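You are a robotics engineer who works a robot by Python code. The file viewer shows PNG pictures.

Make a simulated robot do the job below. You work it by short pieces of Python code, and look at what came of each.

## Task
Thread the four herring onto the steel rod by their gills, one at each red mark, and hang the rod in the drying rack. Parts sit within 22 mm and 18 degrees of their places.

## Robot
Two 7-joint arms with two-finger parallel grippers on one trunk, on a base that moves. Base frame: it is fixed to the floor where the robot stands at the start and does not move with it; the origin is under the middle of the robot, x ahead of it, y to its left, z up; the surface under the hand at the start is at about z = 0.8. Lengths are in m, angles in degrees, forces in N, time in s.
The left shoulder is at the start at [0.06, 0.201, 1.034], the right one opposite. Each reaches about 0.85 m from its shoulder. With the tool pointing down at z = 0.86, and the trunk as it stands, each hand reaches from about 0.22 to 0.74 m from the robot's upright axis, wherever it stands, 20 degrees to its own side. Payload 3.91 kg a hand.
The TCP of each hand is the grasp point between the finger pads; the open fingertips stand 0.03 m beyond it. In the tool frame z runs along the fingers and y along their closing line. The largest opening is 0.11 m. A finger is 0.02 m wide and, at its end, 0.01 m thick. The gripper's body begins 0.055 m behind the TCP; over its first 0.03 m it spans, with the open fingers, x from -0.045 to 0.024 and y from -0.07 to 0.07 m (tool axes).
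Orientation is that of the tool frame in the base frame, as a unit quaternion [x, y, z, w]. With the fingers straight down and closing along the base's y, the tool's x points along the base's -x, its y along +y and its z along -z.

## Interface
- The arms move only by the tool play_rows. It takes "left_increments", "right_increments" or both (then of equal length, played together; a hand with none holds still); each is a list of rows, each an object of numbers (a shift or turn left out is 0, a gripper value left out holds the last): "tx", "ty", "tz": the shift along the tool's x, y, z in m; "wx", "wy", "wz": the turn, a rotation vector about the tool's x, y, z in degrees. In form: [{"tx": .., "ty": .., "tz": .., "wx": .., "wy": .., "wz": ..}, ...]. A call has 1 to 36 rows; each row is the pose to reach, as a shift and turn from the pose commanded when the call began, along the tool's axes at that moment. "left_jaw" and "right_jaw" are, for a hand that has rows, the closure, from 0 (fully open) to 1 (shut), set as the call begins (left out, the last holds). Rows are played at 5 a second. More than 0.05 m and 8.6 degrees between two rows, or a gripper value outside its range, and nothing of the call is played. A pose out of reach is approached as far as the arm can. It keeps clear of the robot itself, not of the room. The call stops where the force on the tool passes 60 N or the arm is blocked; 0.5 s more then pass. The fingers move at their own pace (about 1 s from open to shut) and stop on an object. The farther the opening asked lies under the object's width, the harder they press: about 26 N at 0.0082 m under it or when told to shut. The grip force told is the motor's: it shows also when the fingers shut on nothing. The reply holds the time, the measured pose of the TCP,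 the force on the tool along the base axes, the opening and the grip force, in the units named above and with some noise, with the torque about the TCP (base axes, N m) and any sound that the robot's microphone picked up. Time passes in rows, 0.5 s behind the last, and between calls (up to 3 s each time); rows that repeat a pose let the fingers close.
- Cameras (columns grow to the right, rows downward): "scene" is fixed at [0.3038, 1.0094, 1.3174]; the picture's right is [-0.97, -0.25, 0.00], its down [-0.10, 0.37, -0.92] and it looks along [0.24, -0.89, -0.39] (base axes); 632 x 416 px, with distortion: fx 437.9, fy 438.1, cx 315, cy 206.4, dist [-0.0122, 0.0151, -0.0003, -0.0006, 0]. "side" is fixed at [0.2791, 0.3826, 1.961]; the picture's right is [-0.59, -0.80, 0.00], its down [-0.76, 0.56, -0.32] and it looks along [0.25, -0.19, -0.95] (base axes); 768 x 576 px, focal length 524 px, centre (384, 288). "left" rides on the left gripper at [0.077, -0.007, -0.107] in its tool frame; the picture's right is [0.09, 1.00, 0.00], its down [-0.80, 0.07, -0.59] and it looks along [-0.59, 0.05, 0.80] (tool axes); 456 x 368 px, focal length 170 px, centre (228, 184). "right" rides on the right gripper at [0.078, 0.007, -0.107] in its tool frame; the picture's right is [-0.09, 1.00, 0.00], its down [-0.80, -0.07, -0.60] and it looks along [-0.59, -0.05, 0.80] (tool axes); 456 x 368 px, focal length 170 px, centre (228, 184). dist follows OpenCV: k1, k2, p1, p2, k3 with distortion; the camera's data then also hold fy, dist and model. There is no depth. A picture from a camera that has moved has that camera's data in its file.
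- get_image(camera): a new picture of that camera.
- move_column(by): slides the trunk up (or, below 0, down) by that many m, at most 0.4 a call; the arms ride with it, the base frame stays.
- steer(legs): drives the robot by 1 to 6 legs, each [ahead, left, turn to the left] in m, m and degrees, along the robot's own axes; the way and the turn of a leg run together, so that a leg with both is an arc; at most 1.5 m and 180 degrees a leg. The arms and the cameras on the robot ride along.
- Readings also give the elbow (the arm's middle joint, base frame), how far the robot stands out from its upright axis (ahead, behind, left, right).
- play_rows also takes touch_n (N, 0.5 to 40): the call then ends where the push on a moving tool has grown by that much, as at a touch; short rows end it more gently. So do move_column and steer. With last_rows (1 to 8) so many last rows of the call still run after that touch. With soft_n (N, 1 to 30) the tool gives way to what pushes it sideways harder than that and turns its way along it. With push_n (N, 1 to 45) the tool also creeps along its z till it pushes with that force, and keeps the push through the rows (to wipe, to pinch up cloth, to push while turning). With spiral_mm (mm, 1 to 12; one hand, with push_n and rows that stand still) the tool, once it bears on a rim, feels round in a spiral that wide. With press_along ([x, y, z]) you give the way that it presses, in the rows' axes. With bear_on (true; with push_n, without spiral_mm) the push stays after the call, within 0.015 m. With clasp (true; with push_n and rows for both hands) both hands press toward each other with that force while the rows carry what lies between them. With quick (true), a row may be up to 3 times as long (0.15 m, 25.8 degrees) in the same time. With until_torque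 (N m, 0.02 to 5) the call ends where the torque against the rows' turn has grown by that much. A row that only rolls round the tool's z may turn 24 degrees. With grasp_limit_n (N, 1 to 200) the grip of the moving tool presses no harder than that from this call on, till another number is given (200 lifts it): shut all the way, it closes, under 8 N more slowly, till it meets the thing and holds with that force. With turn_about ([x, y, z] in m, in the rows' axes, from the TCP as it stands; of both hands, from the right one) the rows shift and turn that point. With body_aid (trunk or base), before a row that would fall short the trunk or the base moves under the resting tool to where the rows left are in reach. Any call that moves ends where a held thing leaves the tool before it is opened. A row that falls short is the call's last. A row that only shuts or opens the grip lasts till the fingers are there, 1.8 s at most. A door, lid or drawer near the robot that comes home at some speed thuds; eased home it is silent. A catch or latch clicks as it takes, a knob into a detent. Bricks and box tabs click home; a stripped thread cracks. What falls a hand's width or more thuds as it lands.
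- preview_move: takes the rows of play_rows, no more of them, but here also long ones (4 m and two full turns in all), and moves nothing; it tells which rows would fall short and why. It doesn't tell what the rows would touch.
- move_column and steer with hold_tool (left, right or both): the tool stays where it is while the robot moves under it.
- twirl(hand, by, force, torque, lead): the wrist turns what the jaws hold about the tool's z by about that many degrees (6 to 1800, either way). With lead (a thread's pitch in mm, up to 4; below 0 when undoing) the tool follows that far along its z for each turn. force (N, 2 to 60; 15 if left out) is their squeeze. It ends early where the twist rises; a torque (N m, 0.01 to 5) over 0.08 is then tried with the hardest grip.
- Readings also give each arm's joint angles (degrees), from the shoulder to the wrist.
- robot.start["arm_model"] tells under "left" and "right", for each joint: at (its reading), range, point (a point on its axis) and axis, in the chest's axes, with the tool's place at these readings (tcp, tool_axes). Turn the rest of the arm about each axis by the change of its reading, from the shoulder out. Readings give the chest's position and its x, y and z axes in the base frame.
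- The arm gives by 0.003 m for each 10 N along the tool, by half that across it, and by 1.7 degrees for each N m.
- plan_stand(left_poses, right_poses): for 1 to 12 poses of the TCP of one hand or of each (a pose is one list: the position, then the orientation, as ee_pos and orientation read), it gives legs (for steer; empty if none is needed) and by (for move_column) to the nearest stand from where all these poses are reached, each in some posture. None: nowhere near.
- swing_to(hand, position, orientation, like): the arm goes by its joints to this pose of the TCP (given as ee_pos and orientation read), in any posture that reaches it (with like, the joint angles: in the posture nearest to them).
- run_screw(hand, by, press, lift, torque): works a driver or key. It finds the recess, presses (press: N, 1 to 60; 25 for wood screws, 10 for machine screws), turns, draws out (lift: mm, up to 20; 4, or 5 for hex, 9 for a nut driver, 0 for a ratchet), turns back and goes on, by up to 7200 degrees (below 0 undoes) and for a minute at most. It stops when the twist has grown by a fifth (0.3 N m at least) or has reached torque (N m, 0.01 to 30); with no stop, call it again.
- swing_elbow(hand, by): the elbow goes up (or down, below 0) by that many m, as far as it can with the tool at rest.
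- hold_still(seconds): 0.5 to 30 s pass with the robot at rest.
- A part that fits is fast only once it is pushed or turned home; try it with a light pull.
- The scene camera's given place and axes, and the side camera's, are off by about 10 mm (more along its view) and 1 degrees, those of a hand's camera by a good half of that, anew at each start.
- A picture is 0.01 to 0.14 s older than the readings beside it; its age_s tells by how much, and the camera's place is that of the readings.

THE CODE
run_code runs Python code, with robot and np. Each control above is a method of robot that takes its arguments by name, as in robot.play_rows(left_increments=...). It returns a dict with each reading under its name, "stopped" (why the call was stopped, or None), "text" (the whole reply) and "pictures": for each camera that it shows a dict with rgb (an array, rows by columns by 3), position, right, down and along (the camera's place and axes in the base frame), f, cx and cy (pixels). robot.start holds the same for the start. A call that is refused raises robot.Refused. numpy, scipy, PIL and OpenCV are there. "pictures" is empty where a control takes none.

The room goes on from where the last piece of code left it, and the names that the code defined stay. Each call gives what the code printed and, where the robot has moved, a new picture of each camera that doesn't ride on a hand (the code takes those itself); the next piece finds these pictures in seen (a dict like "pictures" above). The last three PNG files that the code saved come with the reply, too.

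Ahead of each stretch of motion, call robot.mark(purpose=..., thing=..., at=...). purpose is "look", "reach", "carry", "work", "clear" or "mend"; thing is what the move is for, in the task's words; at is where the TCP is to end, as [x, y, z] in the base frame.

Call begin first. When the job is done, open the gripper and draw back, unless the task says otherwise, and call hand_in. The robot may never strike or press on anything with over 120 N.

Request:
begin()

```text
The code runs in /workdir/runs/start0.
clock: 0.0
left_ee_pos: [0.2885, 0.3402, 1.1599]
left_orientation: [0.0, 1.0, -0.001, 0.0]
left_contact_force: [0.4, 0.9, -0.4]
left_wrist_torque: [0.03, -0.03, 0.01]
left_opening: 0.1101
left_gripper_force: 0.0
left_joint angles: [8.1, -14.1, 3.1, 98.3, -19.3, 93.8, -6.6]
left_elbow: [-0.0208, 0.3022, 1.3462]
right_ee_pos: [0.3758, -0.0368, 1.1493]
right_orientation: [0.0, 1.0, 0.0, 0.0]
right_contact_force: [-0.3, 0.9, -0.4]
right_wrist_torque: [0.0, 0.03, -0.03]
right_opening: 0.1098
right_gripper_force: 0.0
right_joint angles: [91.2, -41.9, 96.9, 85.2, 21.7, 91.4, 7.1]
right_elbow: [0.0656, -0.0763, 1.3469]
trunk travel left (down, up): [-0.478, 0.112]
robot x, y, heading: [-0.0021, -0.0019, 0.1]
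stands out: [0.42, 0.287, 0.41, 0.287]
chest position: [0.0006, 0.0009, 1.0332]
chest axes: [[1.0, 0.0, -0.0008], [0.0, 1.0, -0.0009], [0.0008, 0.0009, 1.0]]
at 0 s; pictures: scene, side
```

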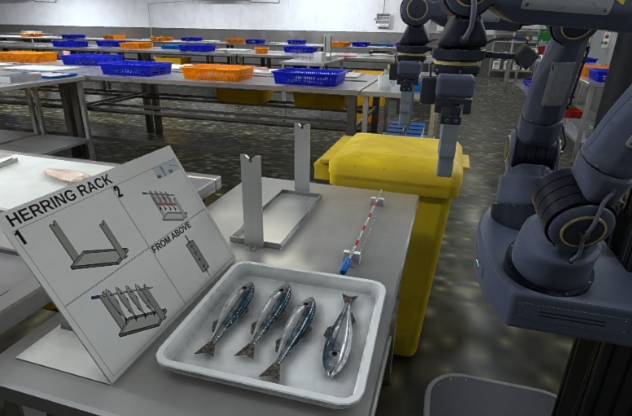

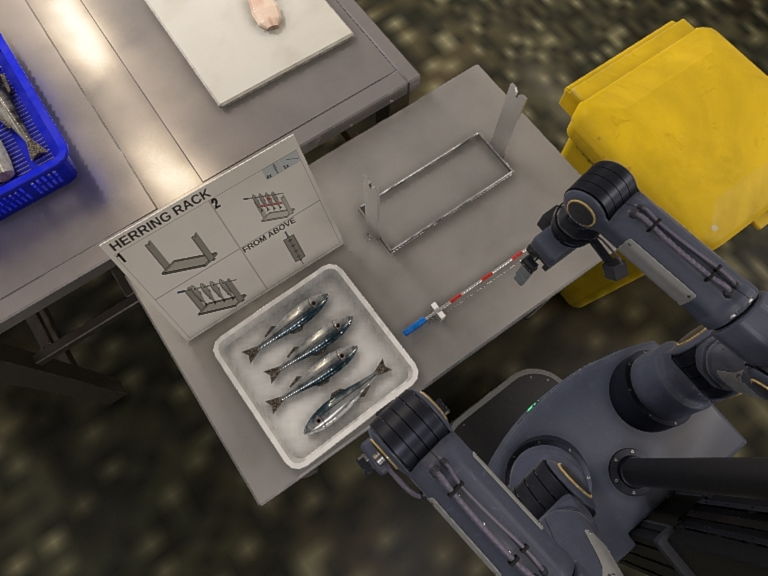

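```python
from PIL import Image
import cv2, os
print(robot.start.keys())
print(robot.start['arm_model'])
P={}
for c in ['scene','side','left','right']:
    r=robot.get_image(camera=c)
    P[c]=r['pictures'][c]
    print(c,{k:v for k,v in P[c].items() if k!='rgb'})
def crop(p,box,s,name):
    im=Image.fromarray(p['rgb']).crop(box)
    im=im.resize((int(im.width*s),int(im.height*s)),Image.BICUBIC); im.save(name)
crop(P['scene'],(0,130,250,400),4,'a.png')
crop(P['left'],(0,0,456,368),2.5,'b.png')
crop(P['right'],(0,0,456,368),2.5,'c.png')
```

```text
dict_keys(['stopped', 'text', 'clock', 'left_ee_pos', 'left_orientation', 'left_contact_force', 'left_wrist_torque', 'left_opening', 'left_gripper_force', 'left_joint angles', 'left_elbow', 'right_ee_pos', 'right_orientation', 'right_contact_force', 'right_wrist_torque', 'right_opening', 'right_gripper_force', 'right_joint angles', 'right_elbow', 'trunk travel left (down, up)', 'robot x, y, heading', 'stands out', 'chest position', 'chest axes', 'pictures', 'arm_model'])
{'left': {'at': [8.06, -14.1, 3.14, 98.26, -19.25, 93.78, -6.64], 'range': [[-129.0, 129.0], [-84.0, 118.0], [-147.0, 147.0], [2.0, 152.0], [-164.0, 164.0], [-115.0, 115.0], [-172.0, 172.0]], 'point': [[0.0593, 0.1454, -0.1508], [0.0592, 0.2004, 0.0005], [0.0346, 0.2308, 0.094], [-0.0226, 0.3017, 0.3124], [0.0764, 0.3132, 0.3191], [0.2866, 0.3377, 0.3332], [0.2867, 0.3377, 0.2632]], 'axis': [[-0.0008, 0.342, 0.9397], [-0.14, 0.9304, -0.3388], [0.2419, -0.2996, -0.9229], [-0.0873, 0.9406, -0.3282], [-0.9911, -0.1153, -0.0667], [-0.1156, 0.9933, 0.0008], [-0.0008, -0.0009, 1.0]], 'slides': [False, False, False, False, False, False, False], 'tcp': [0.2868, 0.3379, 0.1282], 'tool_axes': [[-1.0, 0.0, -0.0008], [0.0, 1.0, 0.0009], [0.0008, 0.0009, -1.0]]}, 'right':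 {'at': [91.16, -41.9, 96.88, 85.18, 21.66, 91.44, 7.06], 'range': [[-129.0, 129.0], [-84.0, 118.0], [-147.0, 147.0], [2.0, 152.0], [-164.0, 164.0], [-115.0, 115.0], [-172.0, 172.0]], 'point': [[0.0593, -0.147, -0.1511], [0.0592, -0.2024, 0.0001], [0.0605, -0.1647, 0.0942], [0.0635, -0.0769, 0.3139], [0.1625, -0.0646, 0.3167], [0.373, -0.0385, 0.3225], [0.3732, -0.0384, 0.2525]], 'axis': [[0.0008, 0.3438, -0.9391], [0.9998, -0.0191, -0.0062], [0.0128, 0.3712, 0.9285], [-0.1045, 0.924, -0.3679], [0.992, 0.1231, 0.0276], [-0.1232, 0.9924, 0.001], [0.0024, 0.0013, -1.0]], 'slides': [False, False, False, False, False, False, False], 'tcp': [0.3735, -0.0382, 0.1175], 'tool_axes': [[-1.0, -0.0003, -0.0024], [-0.0003, 1.0, 0.0013], [0.0024, 0.0013, -1.0]]}}
scene {'position': array([0.3038, 1.0094, 1.3174]), 'right': array([-0.967 , -0.2548,  0.    ]), 'down': array([-0.0982,  0.3725, -0.9228]), 'along': array([ 0.2351, -0.8924, -0.3852]), 'f': 437.9, 'cx': 315.0, 'cy': 206.4, 'fy': 438.1, 'dist': array([-0.0122,  0.0151, -0.0003, -0.0006,  0.    ]), 'model': 'radial', 'age_s': 0.033}
side {'position': array([0.2791, 0.3826, 1.961 ]), 'right': array([-0.5946, -0.804 ,  0.    ]), 'down': array([-0.763 ,  0.5643, -0.3152]), 'along': array([ 0.2534, -0.1874, -0.949 ]), 'f': 524.2, 'cx': 384.0, 'cy': 288.0, 'age_s': 0.027}
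left {'position': array([0.2124, 0.332 , 1.2664]), 'right': array([-8.90e-02,  9.96e-01, -6.00e-04]), 'down': array([0.8013, 0.072 , 0.594 ]), 'along': array([ 0.5916,  0.0524, -0.8044]), 'f': 170.3, 'cx': 228.0, 'cy': 184.0, 'age_s': 0.039}
right {'position': array([ 0.2969, -0.0285,  1.2574]), 'right': array([ 8.680e-02,  9.962e-01, -4.000e-04]), 'down': array([ 0.8007, -0.0696,  0.5949]), 'along': array([ 0.5927, -0.052 , -0.8037]), 'f': 170.3, 'cx': 228.0, 'cy': 184.0, 'age_s': 0.024}
at 0 s; pictures: a.png, b.png, c.png
```

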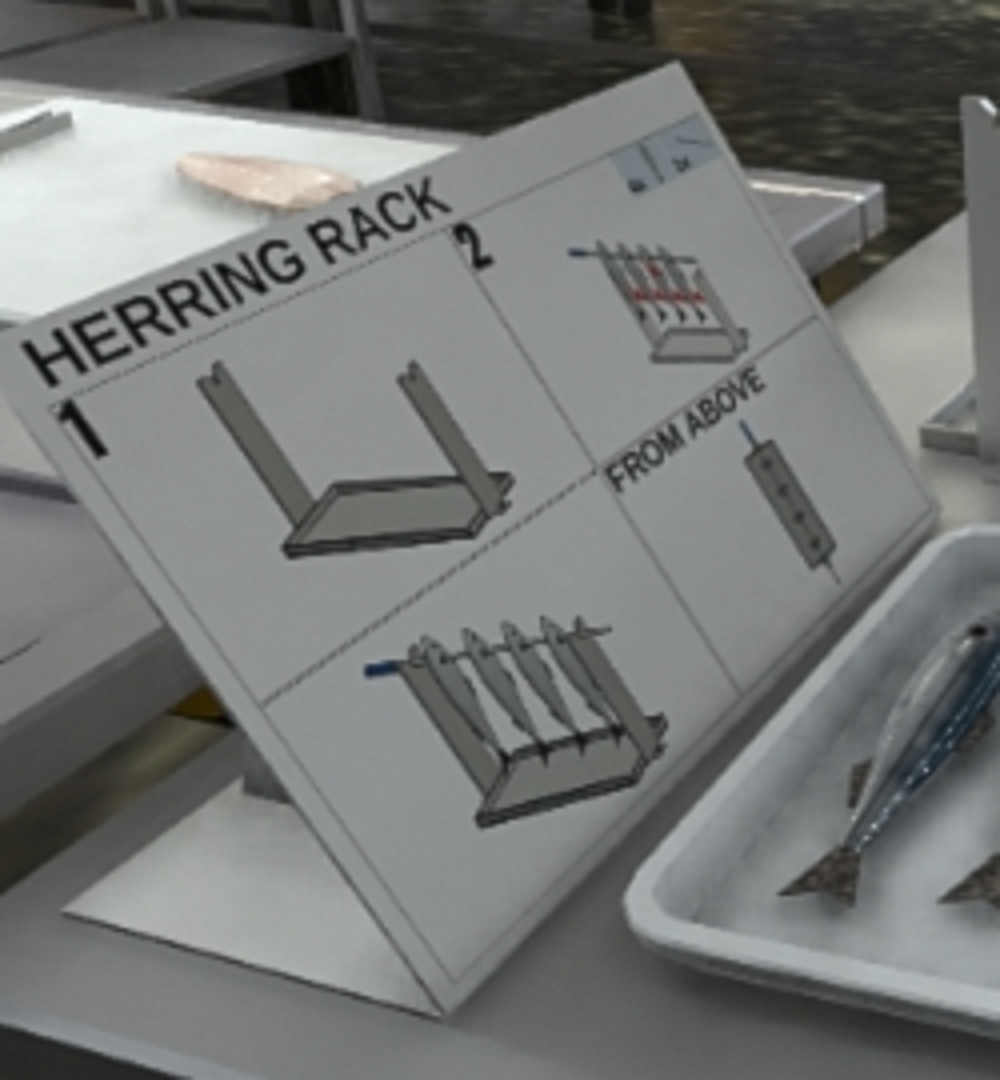

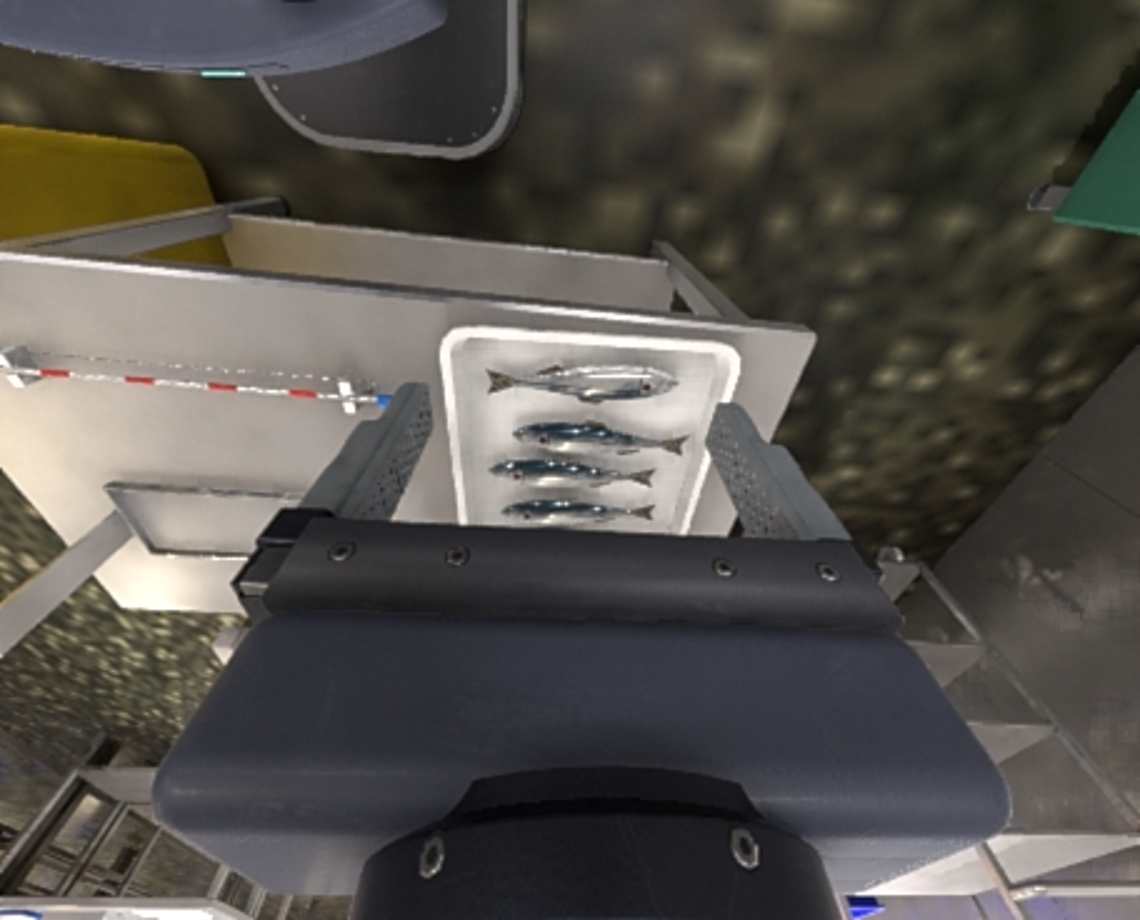

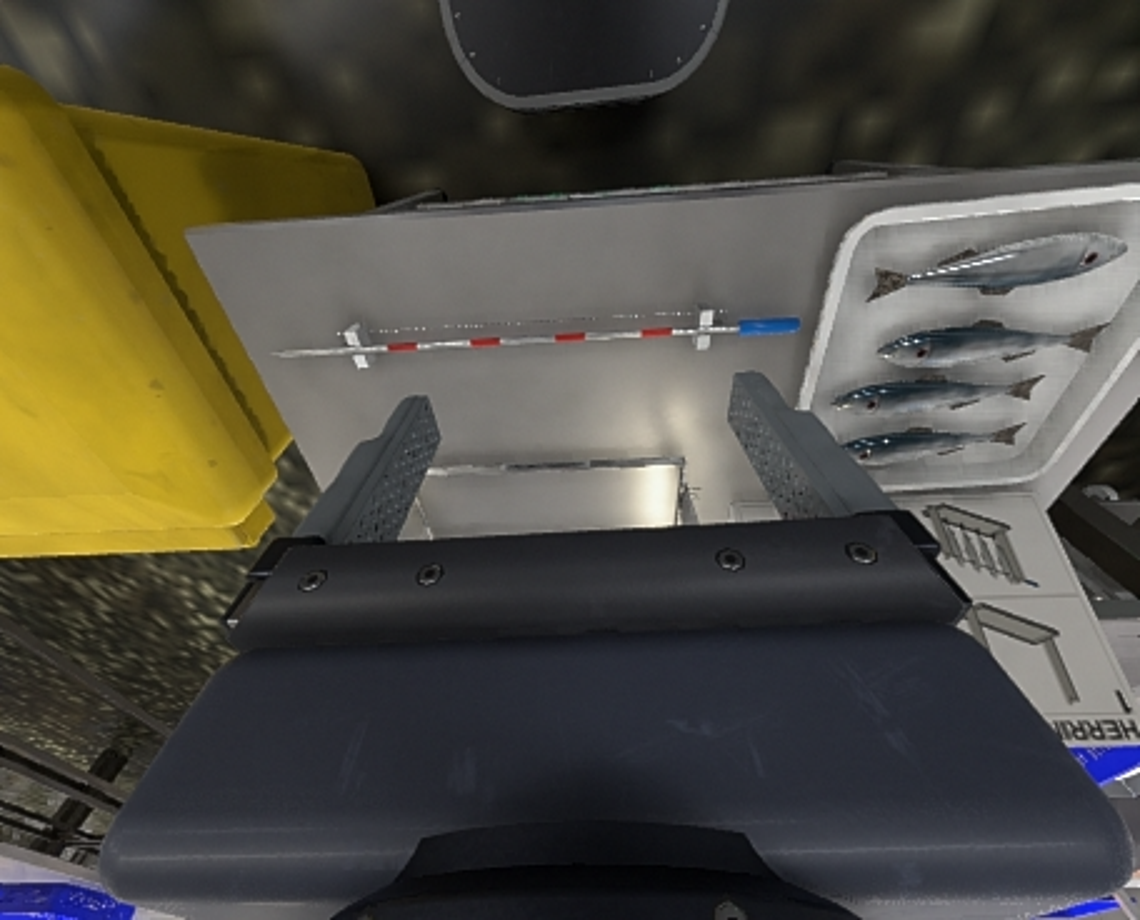

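```python
def avg(c,n=8):
    ps=[robot.get_image(camera=c)['pictures'][c] for i in range(n)]
    p=dict(ps[0]); p['rgb']=np.mean([q['rgb'].astype(float) for q in ps],0).round().astype(np.uint8)
    for k in ['position','right','down','along']: p[k]=np.mean([q[k] for q in ps],0)
    return p
for c in P: P[c]=avg(c)
P0=dict(P)
crop(P['side'],(200,250,440,480),5,'a.png')
crop(P['scene'],(150,250,400,416),5,'b.png')
crop(P['scene'],(210,110,430,290),5,'c.png')
```

```text
at 0 s; pictures: a.png, b.png, c.png
```

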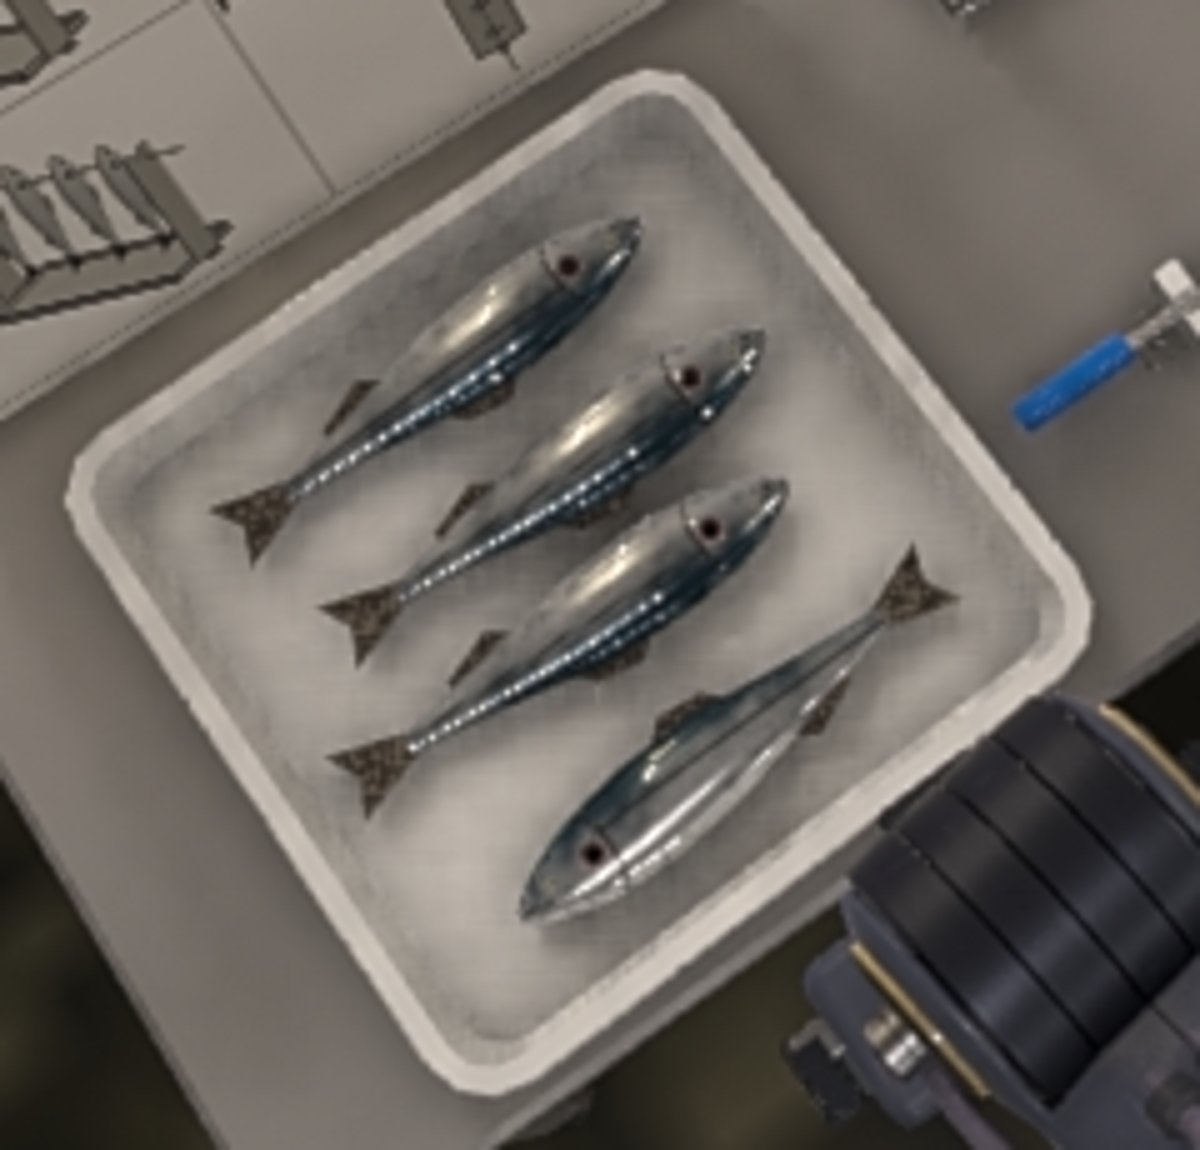

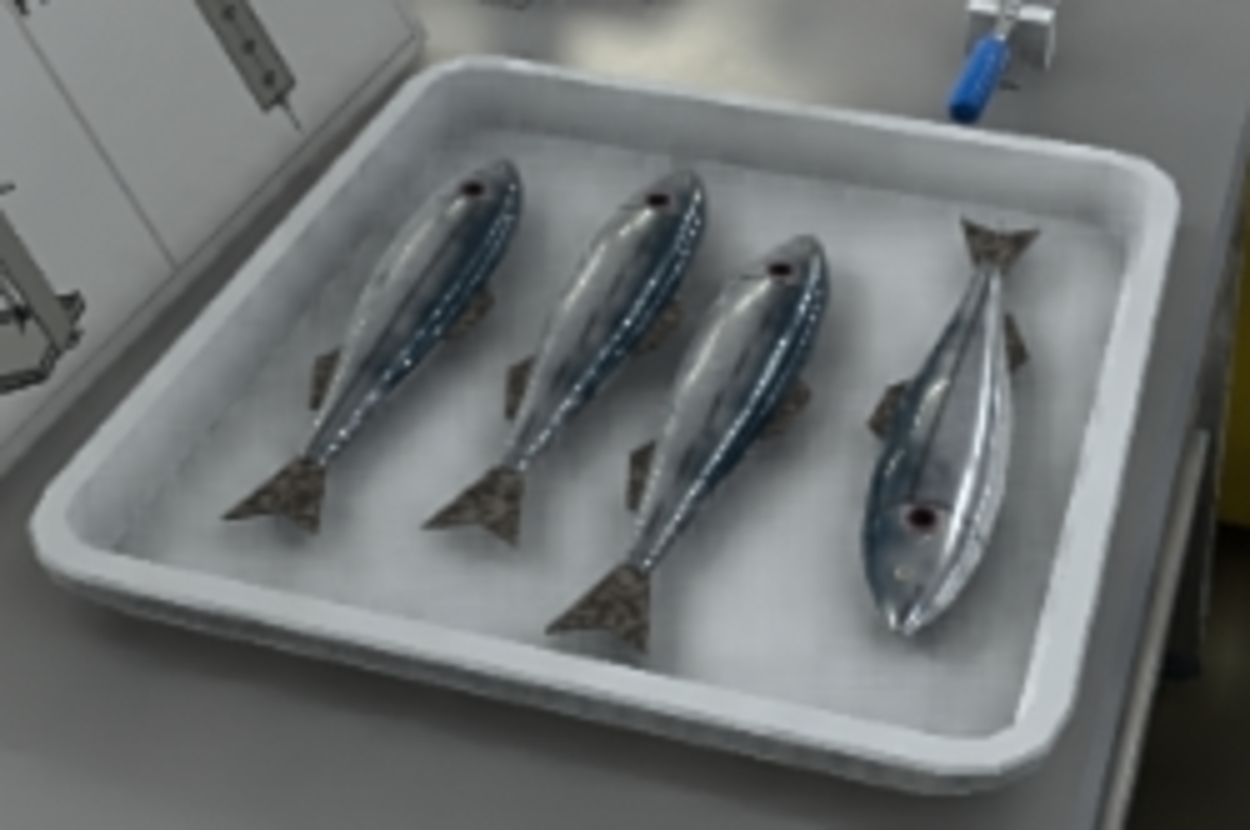

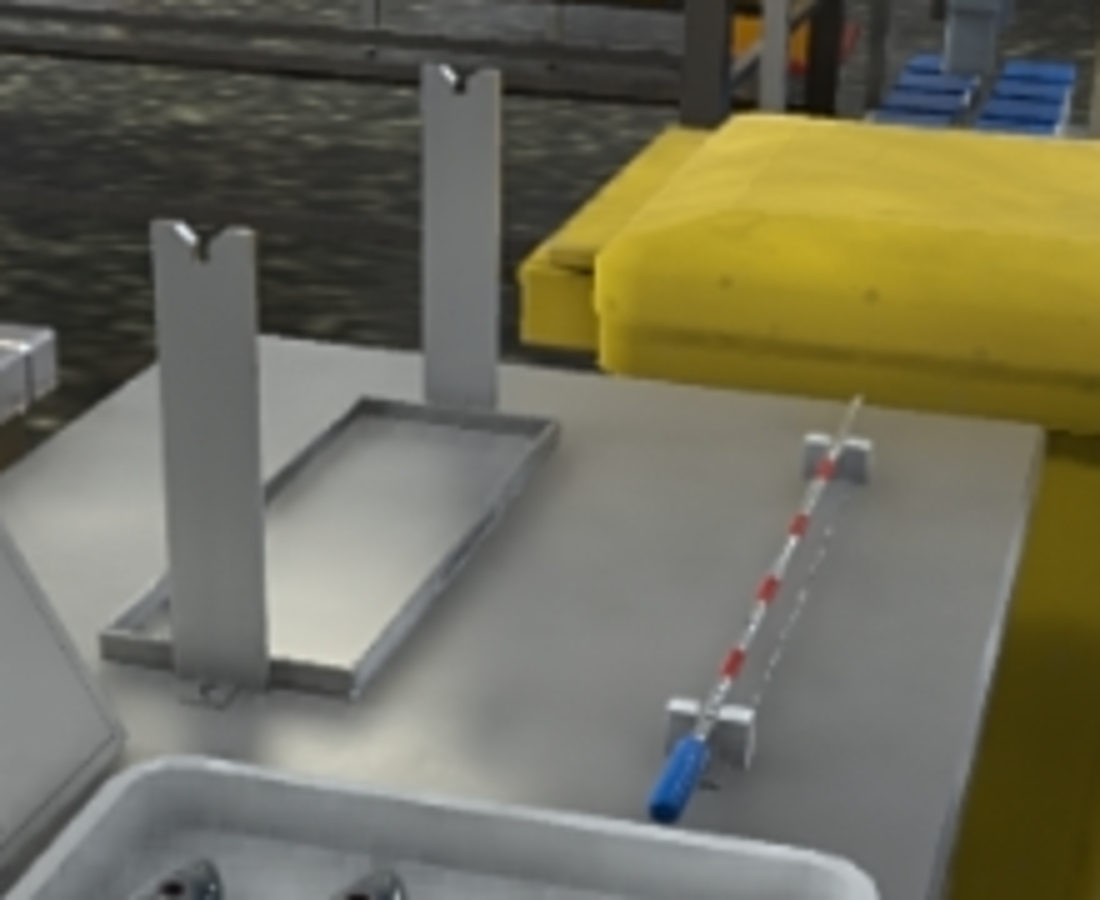

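```python
crop(P['side'],(340,60,580,350),4,'a.png')
crop(P['right'],(90,90,340,220),6,'b.png')
crop(P['right'],(310,60,456,220),7,'c.png')
```

```text
at 0 s; pictures: a.png, b.png, c.png
```

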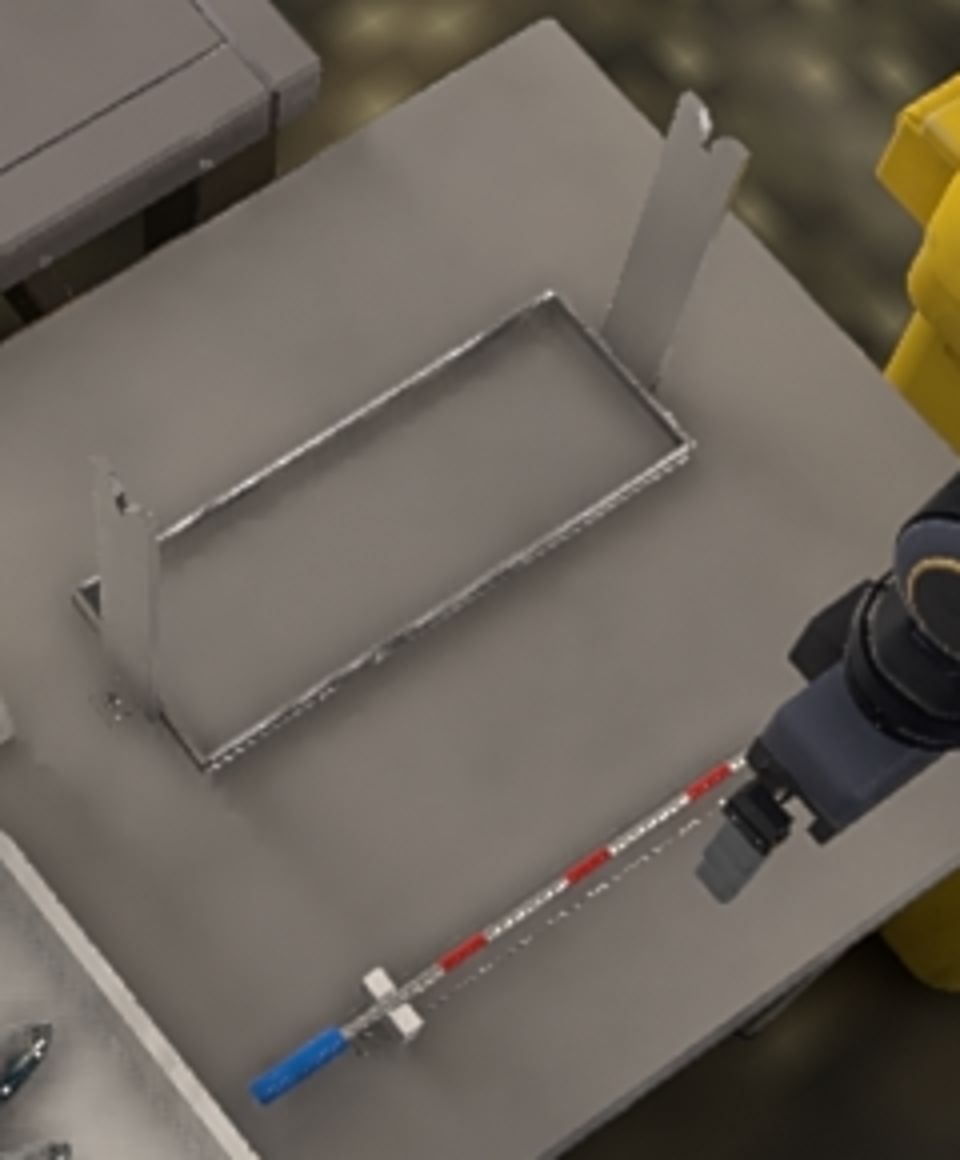

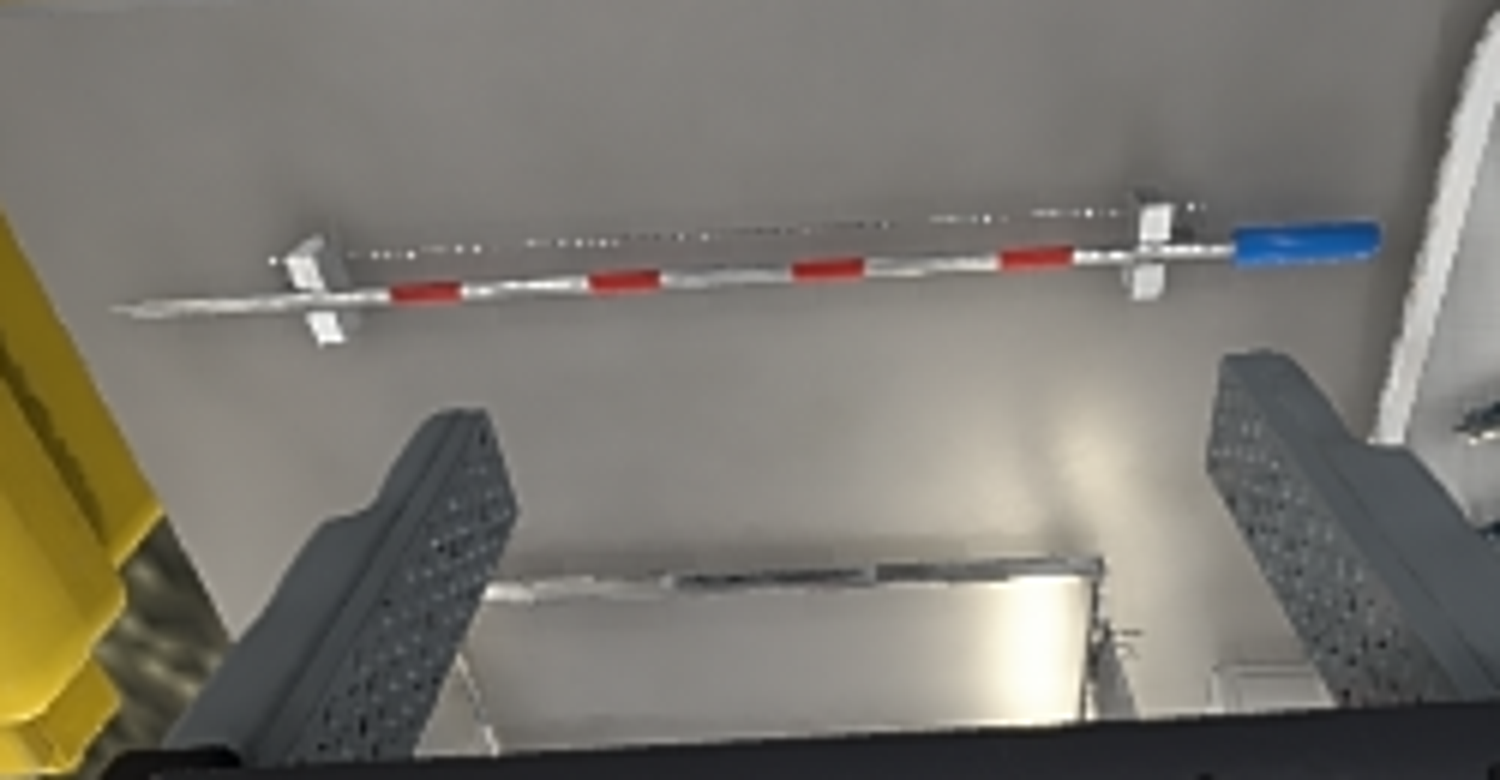

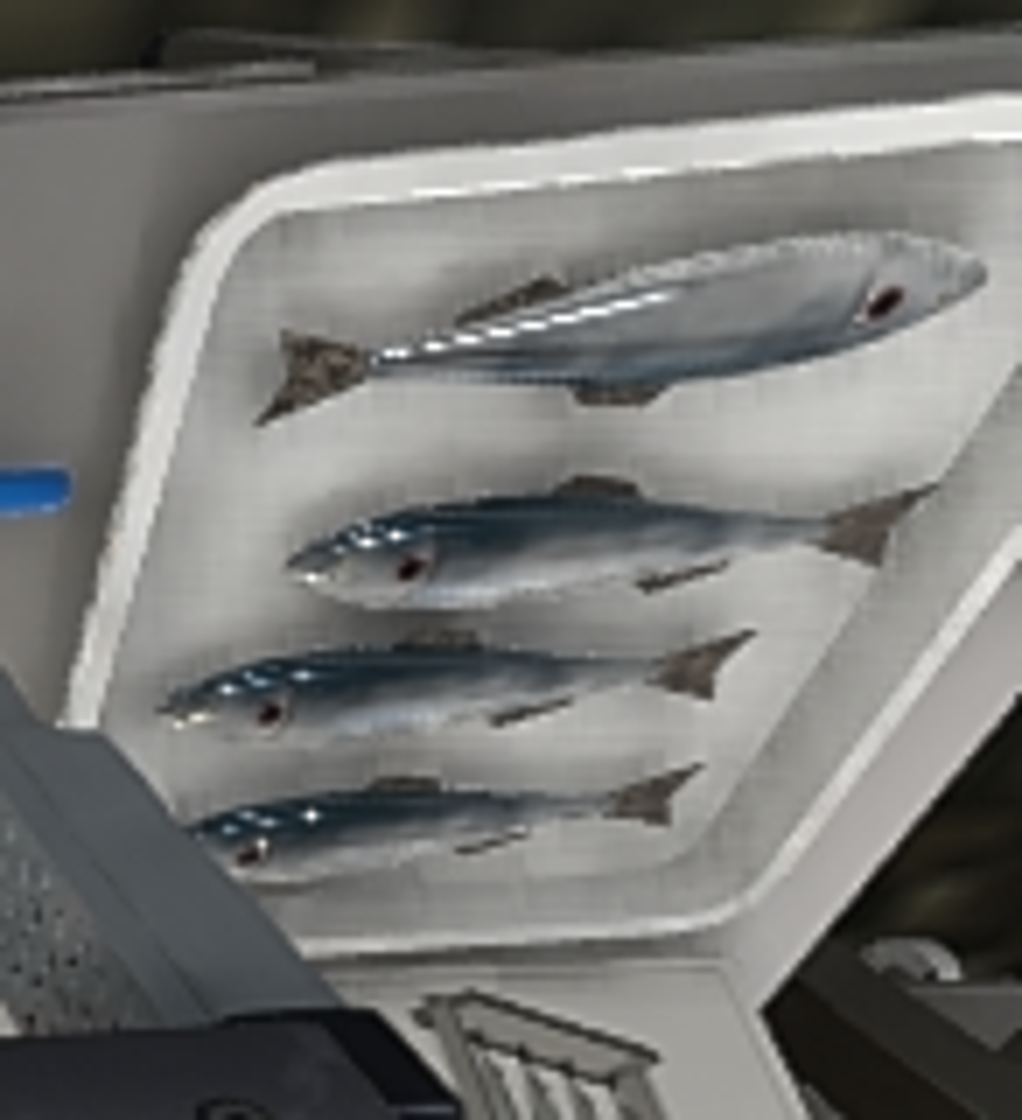

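```python
crop(P['left'],(170,120,310,220),9,'a.png')
crop(P['left'],(0,120,170,270),7,'b.png')
crop(P['side'],(90,120,350,350),5,'c.png')
```

```text
at 0 s; pictures: a.png, b.png, c.png
```

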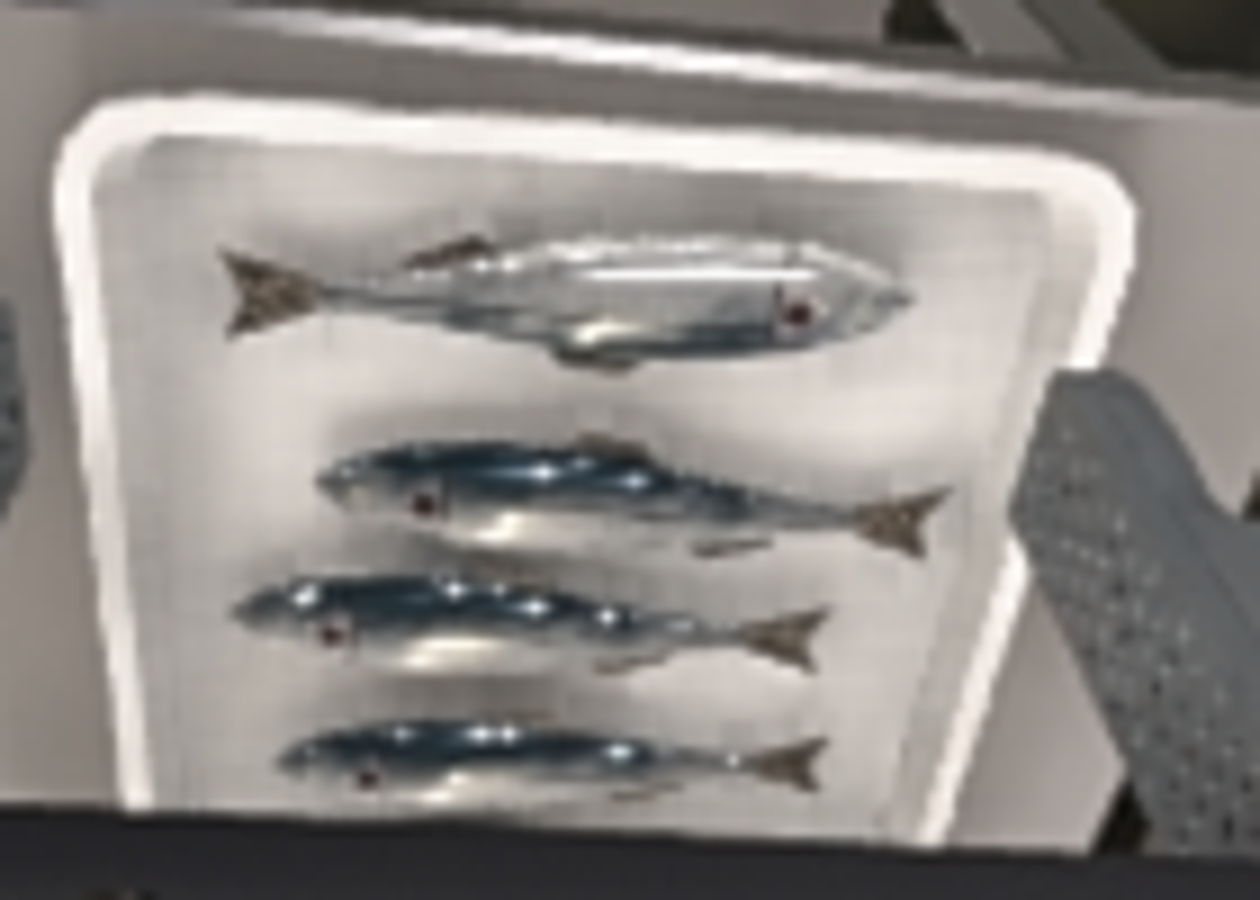

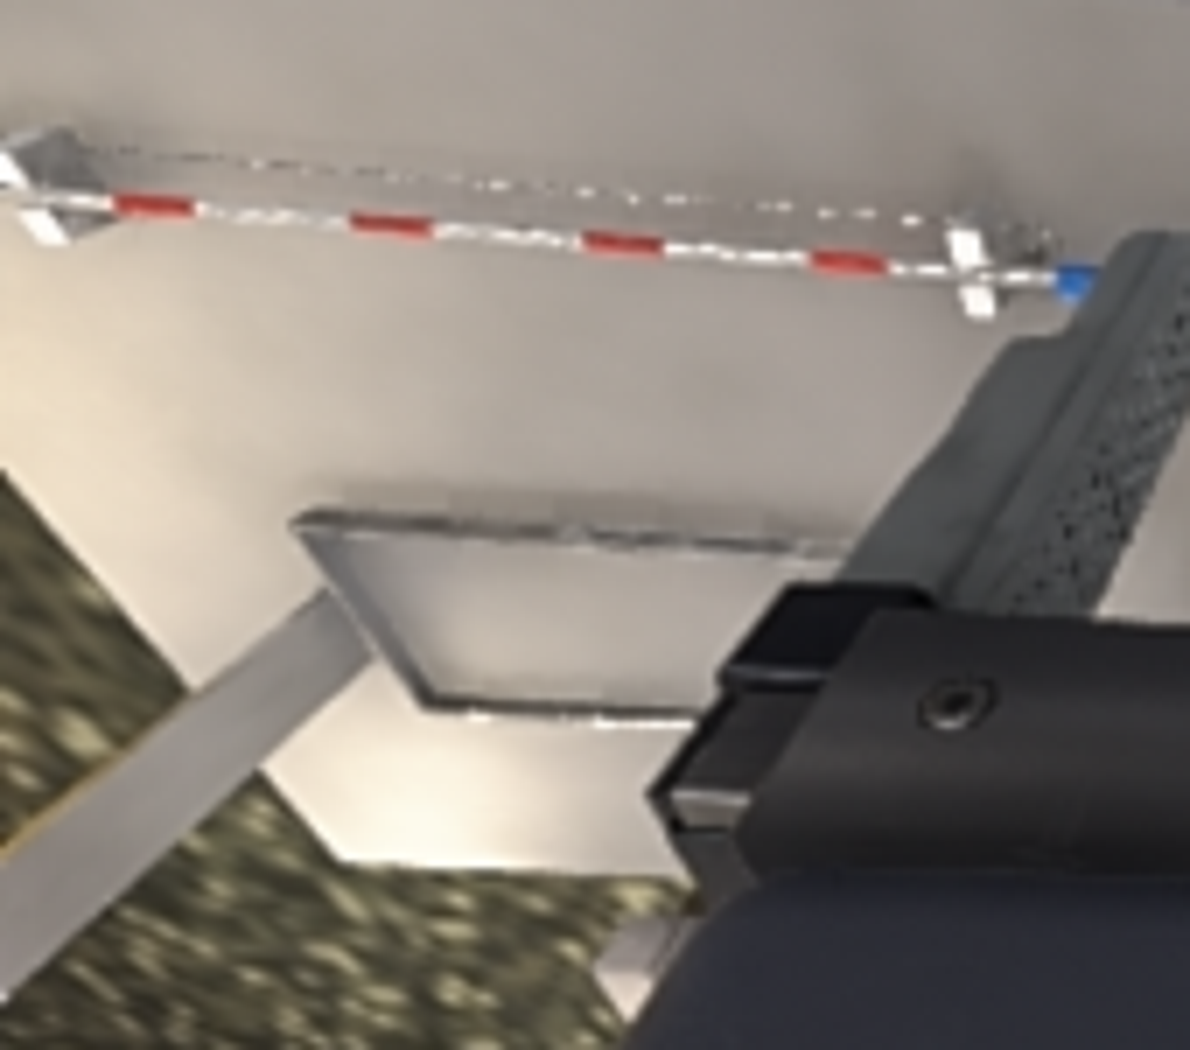

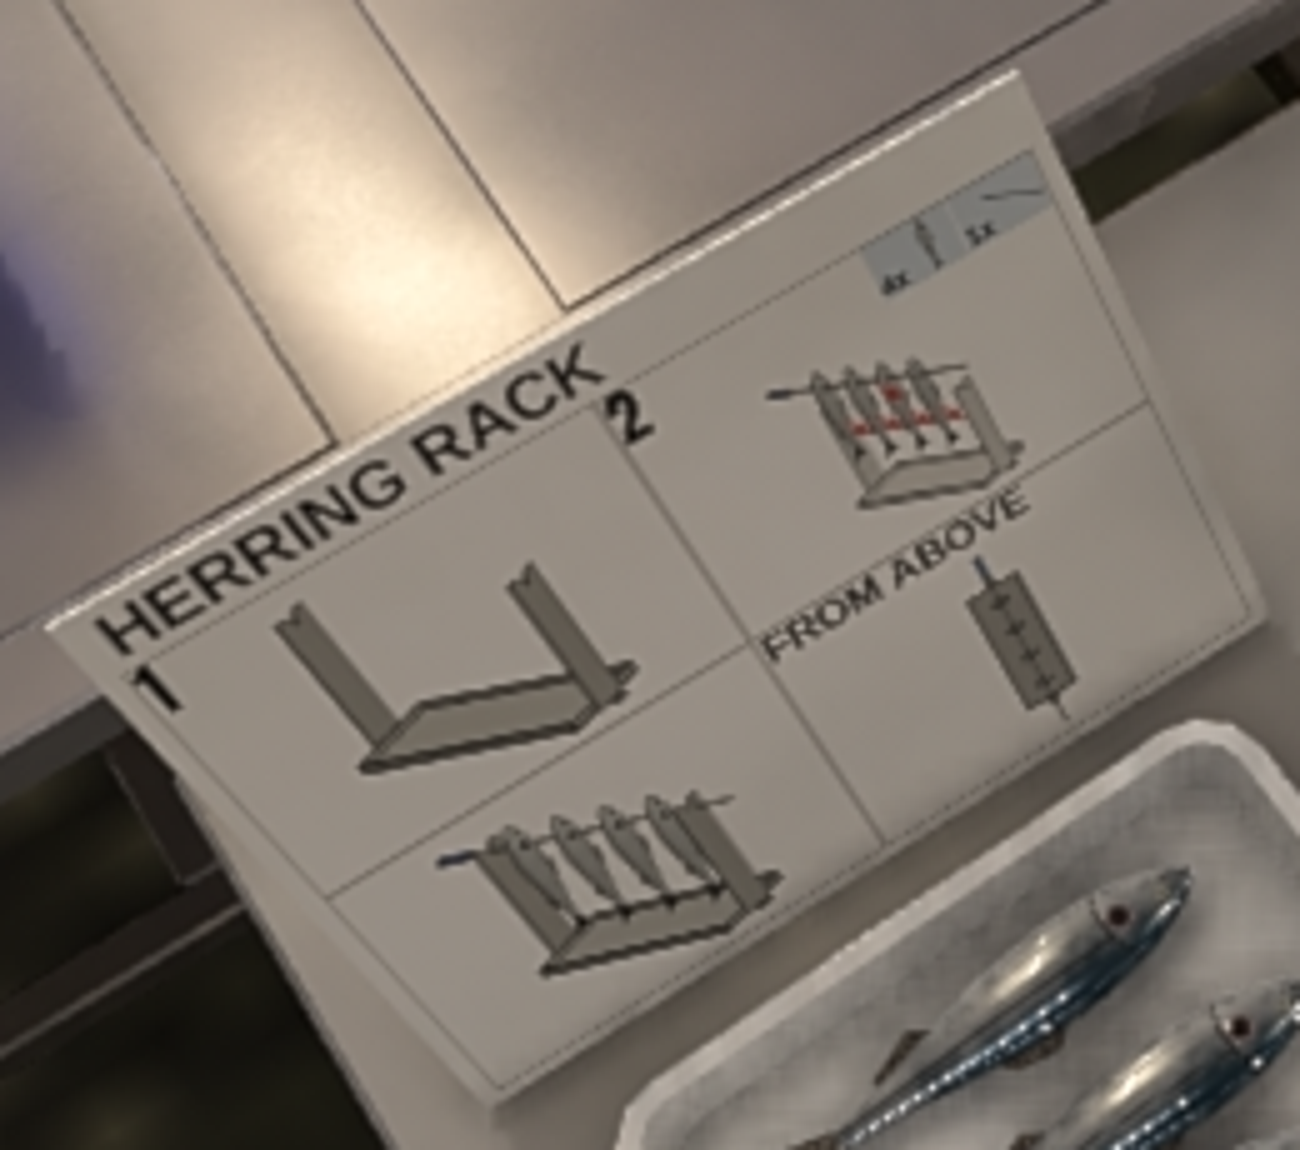

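```python
from scipy.spatial.transform import Rotation as R, Slerp
from scipy.optimize import least_squares
np.set_printoptions(precision=4,suppress=True,linewidth=150)
def camR(p): 
    M=np.array([p['right'],p['down'],p['along']]).T
    u,s,v=np.linalg.svd(M); return u@v
def proj(p,X,d=None):
    Rm=camR(p); t=np.array(p['position'],float)
    if d is not None:
        t=t+Rm@d[:3]; Rm=Rm@R.from_rotvec(d[3:]).as_matrix()
    x=(np.asarray(X)-t)@Rm
    a=x[...,0]/x[...,2]; b=x[...,1]/x[...,2]
    if 'dist' in p:
        k1,k2,p1,p2,k3=p['dist']; r2=a*a+b*b; k=1+k1*r2+k2*r2**2
        a,b=a*k+2*p1*a*b+p2*(r2+2*a*a), b*k+p1*(r2+2*b*b)+2*p2*a*b
    return np.stack([p['f']*a+p['cx'],p.get('fy',p['f'])*b+p['cy']],-1)
obs=[]
def add(cam,o,s,**kw):
    for k,v in kw.items(): obs.append((cam,k,np.array(o)+np.array(v)/s))
add('side',(200,250),5,g1=(568,265),g2=(690,377),g3=(711,528),g4=(594,852),n1=(640,218),n2=(764,333),n3=(788,482),n4=(522,915),
 ta1=(212,511),tb1=(252,567),ta2=(318,607),tb2=(359,667),ta3=(329,757),tb3=(369,818),ta4=(913,543),tb4=(959,597))
add('scene',(150,250),5,g1=(471,188),g2=(657,200),g3=(779,269),g4=(922,517),n4=(903,632),
 ta1=(221,518),tb1=(317,534),ta2=(422,528),tb2=(516,546),ta3=(545,631),tb3=(645,654),ta4=(961,217),tb4=(1041,231))
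add('right',(310,60),7,g1=(250,855),g2=(270,713),g3=(410,568),g4=(886,301),n2=(158,713),n3=(285,570),n4=(988,270),
 tb1=(704,764),ta1=(668,825),tb2=(757,631),ta2=(712,700),tb3=(940,485),ta3=(882,566),tb4=(283,329),ta4=(256,425))
add('left',(170,120),9,g1=(368,777),g2=(333,634),g3=(425,503),g4=(797,312),n1=(275,764),n2=(230,612),n3=(316,484),n4=(914,298),
 tb1=(828,738),ta1=(817,790),tb2=(832,609),ta2=(815,672),tb3=(950,490),ta3=(924,558),tb4=(220,250),ta4=(228,337))
add('side',(340,60),4,m1=(463,952),m2=(587,866),m3=(709,781),he=(257,1093),hs=(342,1037),nL=(122,512),nR=(708,150),c1=(551,293),c2=(692,443),c3=(205,768),c4=(76,598),T1=(548,18))
add('right',(90,90),6,m1=(1036,257),m2=(828,269),m3=(624,281),m4=(425,293),tip=(108,311),hs=(1234,247),he=(1381,238),c3=(1100,567))
add('left',(0,120),7,m1=(849,264),m2=(623,244),m3=(391,225),m4=(153,206),hs=(1057,281),c2=(293,525),c1=(424,708),T1=(338,860))
add('scene',(210,110),5,m1=(734,662),m2=(768,589),m3=(799,525),m4=(826,467),tip=(860,396),he=(664,810),nL=(203,260),nR=(460,94),c1=(362,399),c2=(557,422),c3=(352,672),c4=(102,635),T2=(1042,428))
add('right',(0,0),2.5,T2=(187,234))
add('left',(0,0),2.5,T3=(815,333))
add('side',(0,0),1,T3=(261,505))
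names=sorted({o[1] for o in obs}); cams=['scene','side','left','right']
def res(x):
    D=dict(zip(cams,x[:24].reshape(4,6))); X=dict(zip(names,x[24:].reshape(-1,3)))
    r=[(proj(P0[c],X[k],D[c])-uv)/0.5 for c,k,uv in obs]
    for c in cams:
        s=1 if c in('scene','side') else .55
        r.append(D[c]/(s*np.array([.007,.007,.012,.012,.012,.012])))
    return np.concatenate(r)
x0=np.r_[np.zeros(24),np.tile([.45,.2,.82],len(names))]
so=least_squares(res,x0,loss='soft_l1')
D=dict(zip(cams,so.x[:24].reshape(4,6))); X=dict(zip(names,so.x[24:].reshape(-1,3)))
for c in cams: print(c,D[c])
for k in names: print(k,X[k],[ (c,np.round(proj(P0[c],X[k],D[c])-uv,1).tolist()) for c,kk,uv in obs if kk==k])
```

```text
scene [-0.0053  0.0003  0.0099  0.0023 -0.0081 -0.0175]
side [-0.0002  0.0009  0.0015 -0.0028 -0.001   0.0007]
left [ 0.0008 -0.0015 -0.0092 -0.0004  0.0061  0.0171]
right [-0.0004  0.0009  0.0019 -0.0033 -0.0045 -0.0056]
T1 [ 0.9525 -0.43    0.7922] [('side', [0.3, 0.0]), ('left', [0.3, 0.2])]
T2 [ 0.3384 -0.4166  0.7873] [('scene', [-0.0, -0.0]), ('right', [-0.0, -0.0])]
T3 [0.3609 0.6424 0.7822] [('left', [-0.2, 0.2]), ('side', [0.0, 0.2])]
c1 [ 0.7764 -0.283   0.8067] [('side', [0.2, 0.2]), ('left', [0.0, -0.1]), ('scene', [-0.5, -0.2])]
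c2 [ 0.6417 -0.2842  0.8048] [('side', [-0.4, 0.0]), ('left', [-0.5, -0.2]), ('scene', [-0.1, 0.0])]
c3 [0.6472 0.0902 0.807 ] [('side', [0.2, -0.5]), ('right', [0.7, 0.2]), ('scene', [0.3, 0.5])]
c4 [0.7831 0.0882 0.8075] [('side', [-0.3, -0.2]), ('scene', [0.5, 0.1])]
g1 [0.6462 0.3108 0.8197] [('side', [0.2, 0.4]), ('scene', [-0.1, 0.1]), ('right', [-0.1, 0.3]), ('left', [-0.0, 0.3])]
g2 [0.5716 0.296  0.8189] [('side', [0.0, 0.0]), ('scene', [-0.0, 0.0]), ('right', [0.0, 0.1]), ('left', [-0.0, 0.0])]
g3 [0.5104 0.3278 0.8192] [('side', [-0.1, -0.1]), ('scene', [0.2, 0.1]), ('right', [0.0, 0.0]), ('left', [-0.2, 0.2])]
g4 [0.4262 0.4469 0.8201] [('side', [0.1, 0.0]), ('scene', [0.2, 0.1]), ('right', [-0.0, 0.2]), ('left', [0.1, 0.2])]
he [0.4681 0.1899 0.8186] [('side', [-0.5, 1.0]), ('right', [-0.8, 0.0]), ('scene', [0.0, -0.4])]
hs [0.4666 0.1297 0.8193] [('side', [0.1, -0.2]), ('right', [0.1, -0.1]), ('left', [0.1, -0.1])]
m1 [0.4646 0.0443 0.819 ] [('side', [-0.0, 0.2]), ('right', [-0.1, 0.1]), ('left', [0.0, -0.1]), ('scene', [-0.1, -0.1])]
m2 [ 0.4628 -0.0465  0.8179] [('side', [0.0, 0.0]), ('right', [-0.1, 0.1]), ('left', [0.1, 0.0]), ('scene', [0.1, -0.1])]
m3 [ 0.4609 -0.1377  0.8172] [('side', [-0.1, 0.1]), ('right', [-0.2, 0.0]), ('left', [0.0, -0.0]), ('scene', [-0.0, -0.1])]
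m4 [ 0.4586 -0.2272  0.818 ] [('right', [-0.0, -0.0]), ('left', [0.0, -0.0]), ('scene', [-0.0, -0.1])]
n1 [0.6497 0.271  0.8092] [('side', [-0.1, 0.1]), ('left', [-0.3, -0.0])]
n2 [0.5719 0.2561 0.8088] [('side', [-0.0, -0.3]), ('right', [0.1, -0.5]), ('left', [0.0, 0.1])]
n3 [0.5103 0.2877 0.8089] [('side', [-0.4, -0.5]), ('right', [0.2, -0.7]), ('left', [-0.3, -0.2])]
n4 [0.4229 0.487  0.8095] [('side', [0.3, 0.7]), ('scene', [-0.1, -0.0]), ('right', [-0.0, 0.6]), ('left', [-0.0, 0.0])]
nL [0.7163 0.0945 1.0157] [('side', [0.1, 0.0]), ('scene', [-0.1, -0.0])]
nR [ 0.7072 -0.2888  1.0136] [('side', [-0.2, -0.2]), ('scene', [0.5, 0.1])]
ta1 [0.6511 0.5006 0.8089] [('side', [0.0, -0.3]), ('scene', [0.2, 0.1]), ('right', [-0.0, -0.0]), ('left', [0.4, 0.2])]
ta2 [0.5863 0.4858 0.8086] [('side', [0.2, -0.0]), ('scene', [-0.1, 0.0]), ('right', [0.1, 0.0]), ('left', [0.0, -0.0])]
ta3 [0.5292 0.5172 0.8091] [('side', [-0.2, -0.1]), ('scene', [0.3, 0.0]), ('right', [-0.2, -0.1]), ('left', [0.4, 0.3])]
ta4 [0.454  0.2588 0.8092] [('side', [0.1, -0.3]), ('scene', [0.1, 0.2]), ('right', [0.3, 0.0]), ('left', [-0.2, 0.0])]
tb1 [0.618  0.4988 0.8094] [('side', [0.6, -0.2]), ('scene', [-0.4, -0.1]), ('right', [0.1, -0.1]), ('left', [0.5, -0.4])]
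tb2 [0.5534 0.4854 0.8092] [('side', [0.2, -0.1]), ('scene', [-0.3, -0.1]), ('right', [0.2, -0.3]), ('left', [-0.1, -0.2])]
tb3 [0.4967 0.5177 0.8095] [('side', [-0.3, 0.2]), ('scene', [-0.1, -0.2]), ('right', [-0.2, -0.2]), ('left', [0.0, -0.1])]
tb4 [0.4218 0.2575 0.8085] [('side', [0.1, 0.3]), ('scene', [-0.2, -0.1]), ('right', [0.0, 0.2]), ('left', [-0.1, -0.3])]
tip [ 0.4579 -0.3802  0.8098] [('right', [-0.0, -0.1]), ('scene', [-0.1, -0.0])]
at 0 s; pictures: none, as the robot has not moved
```

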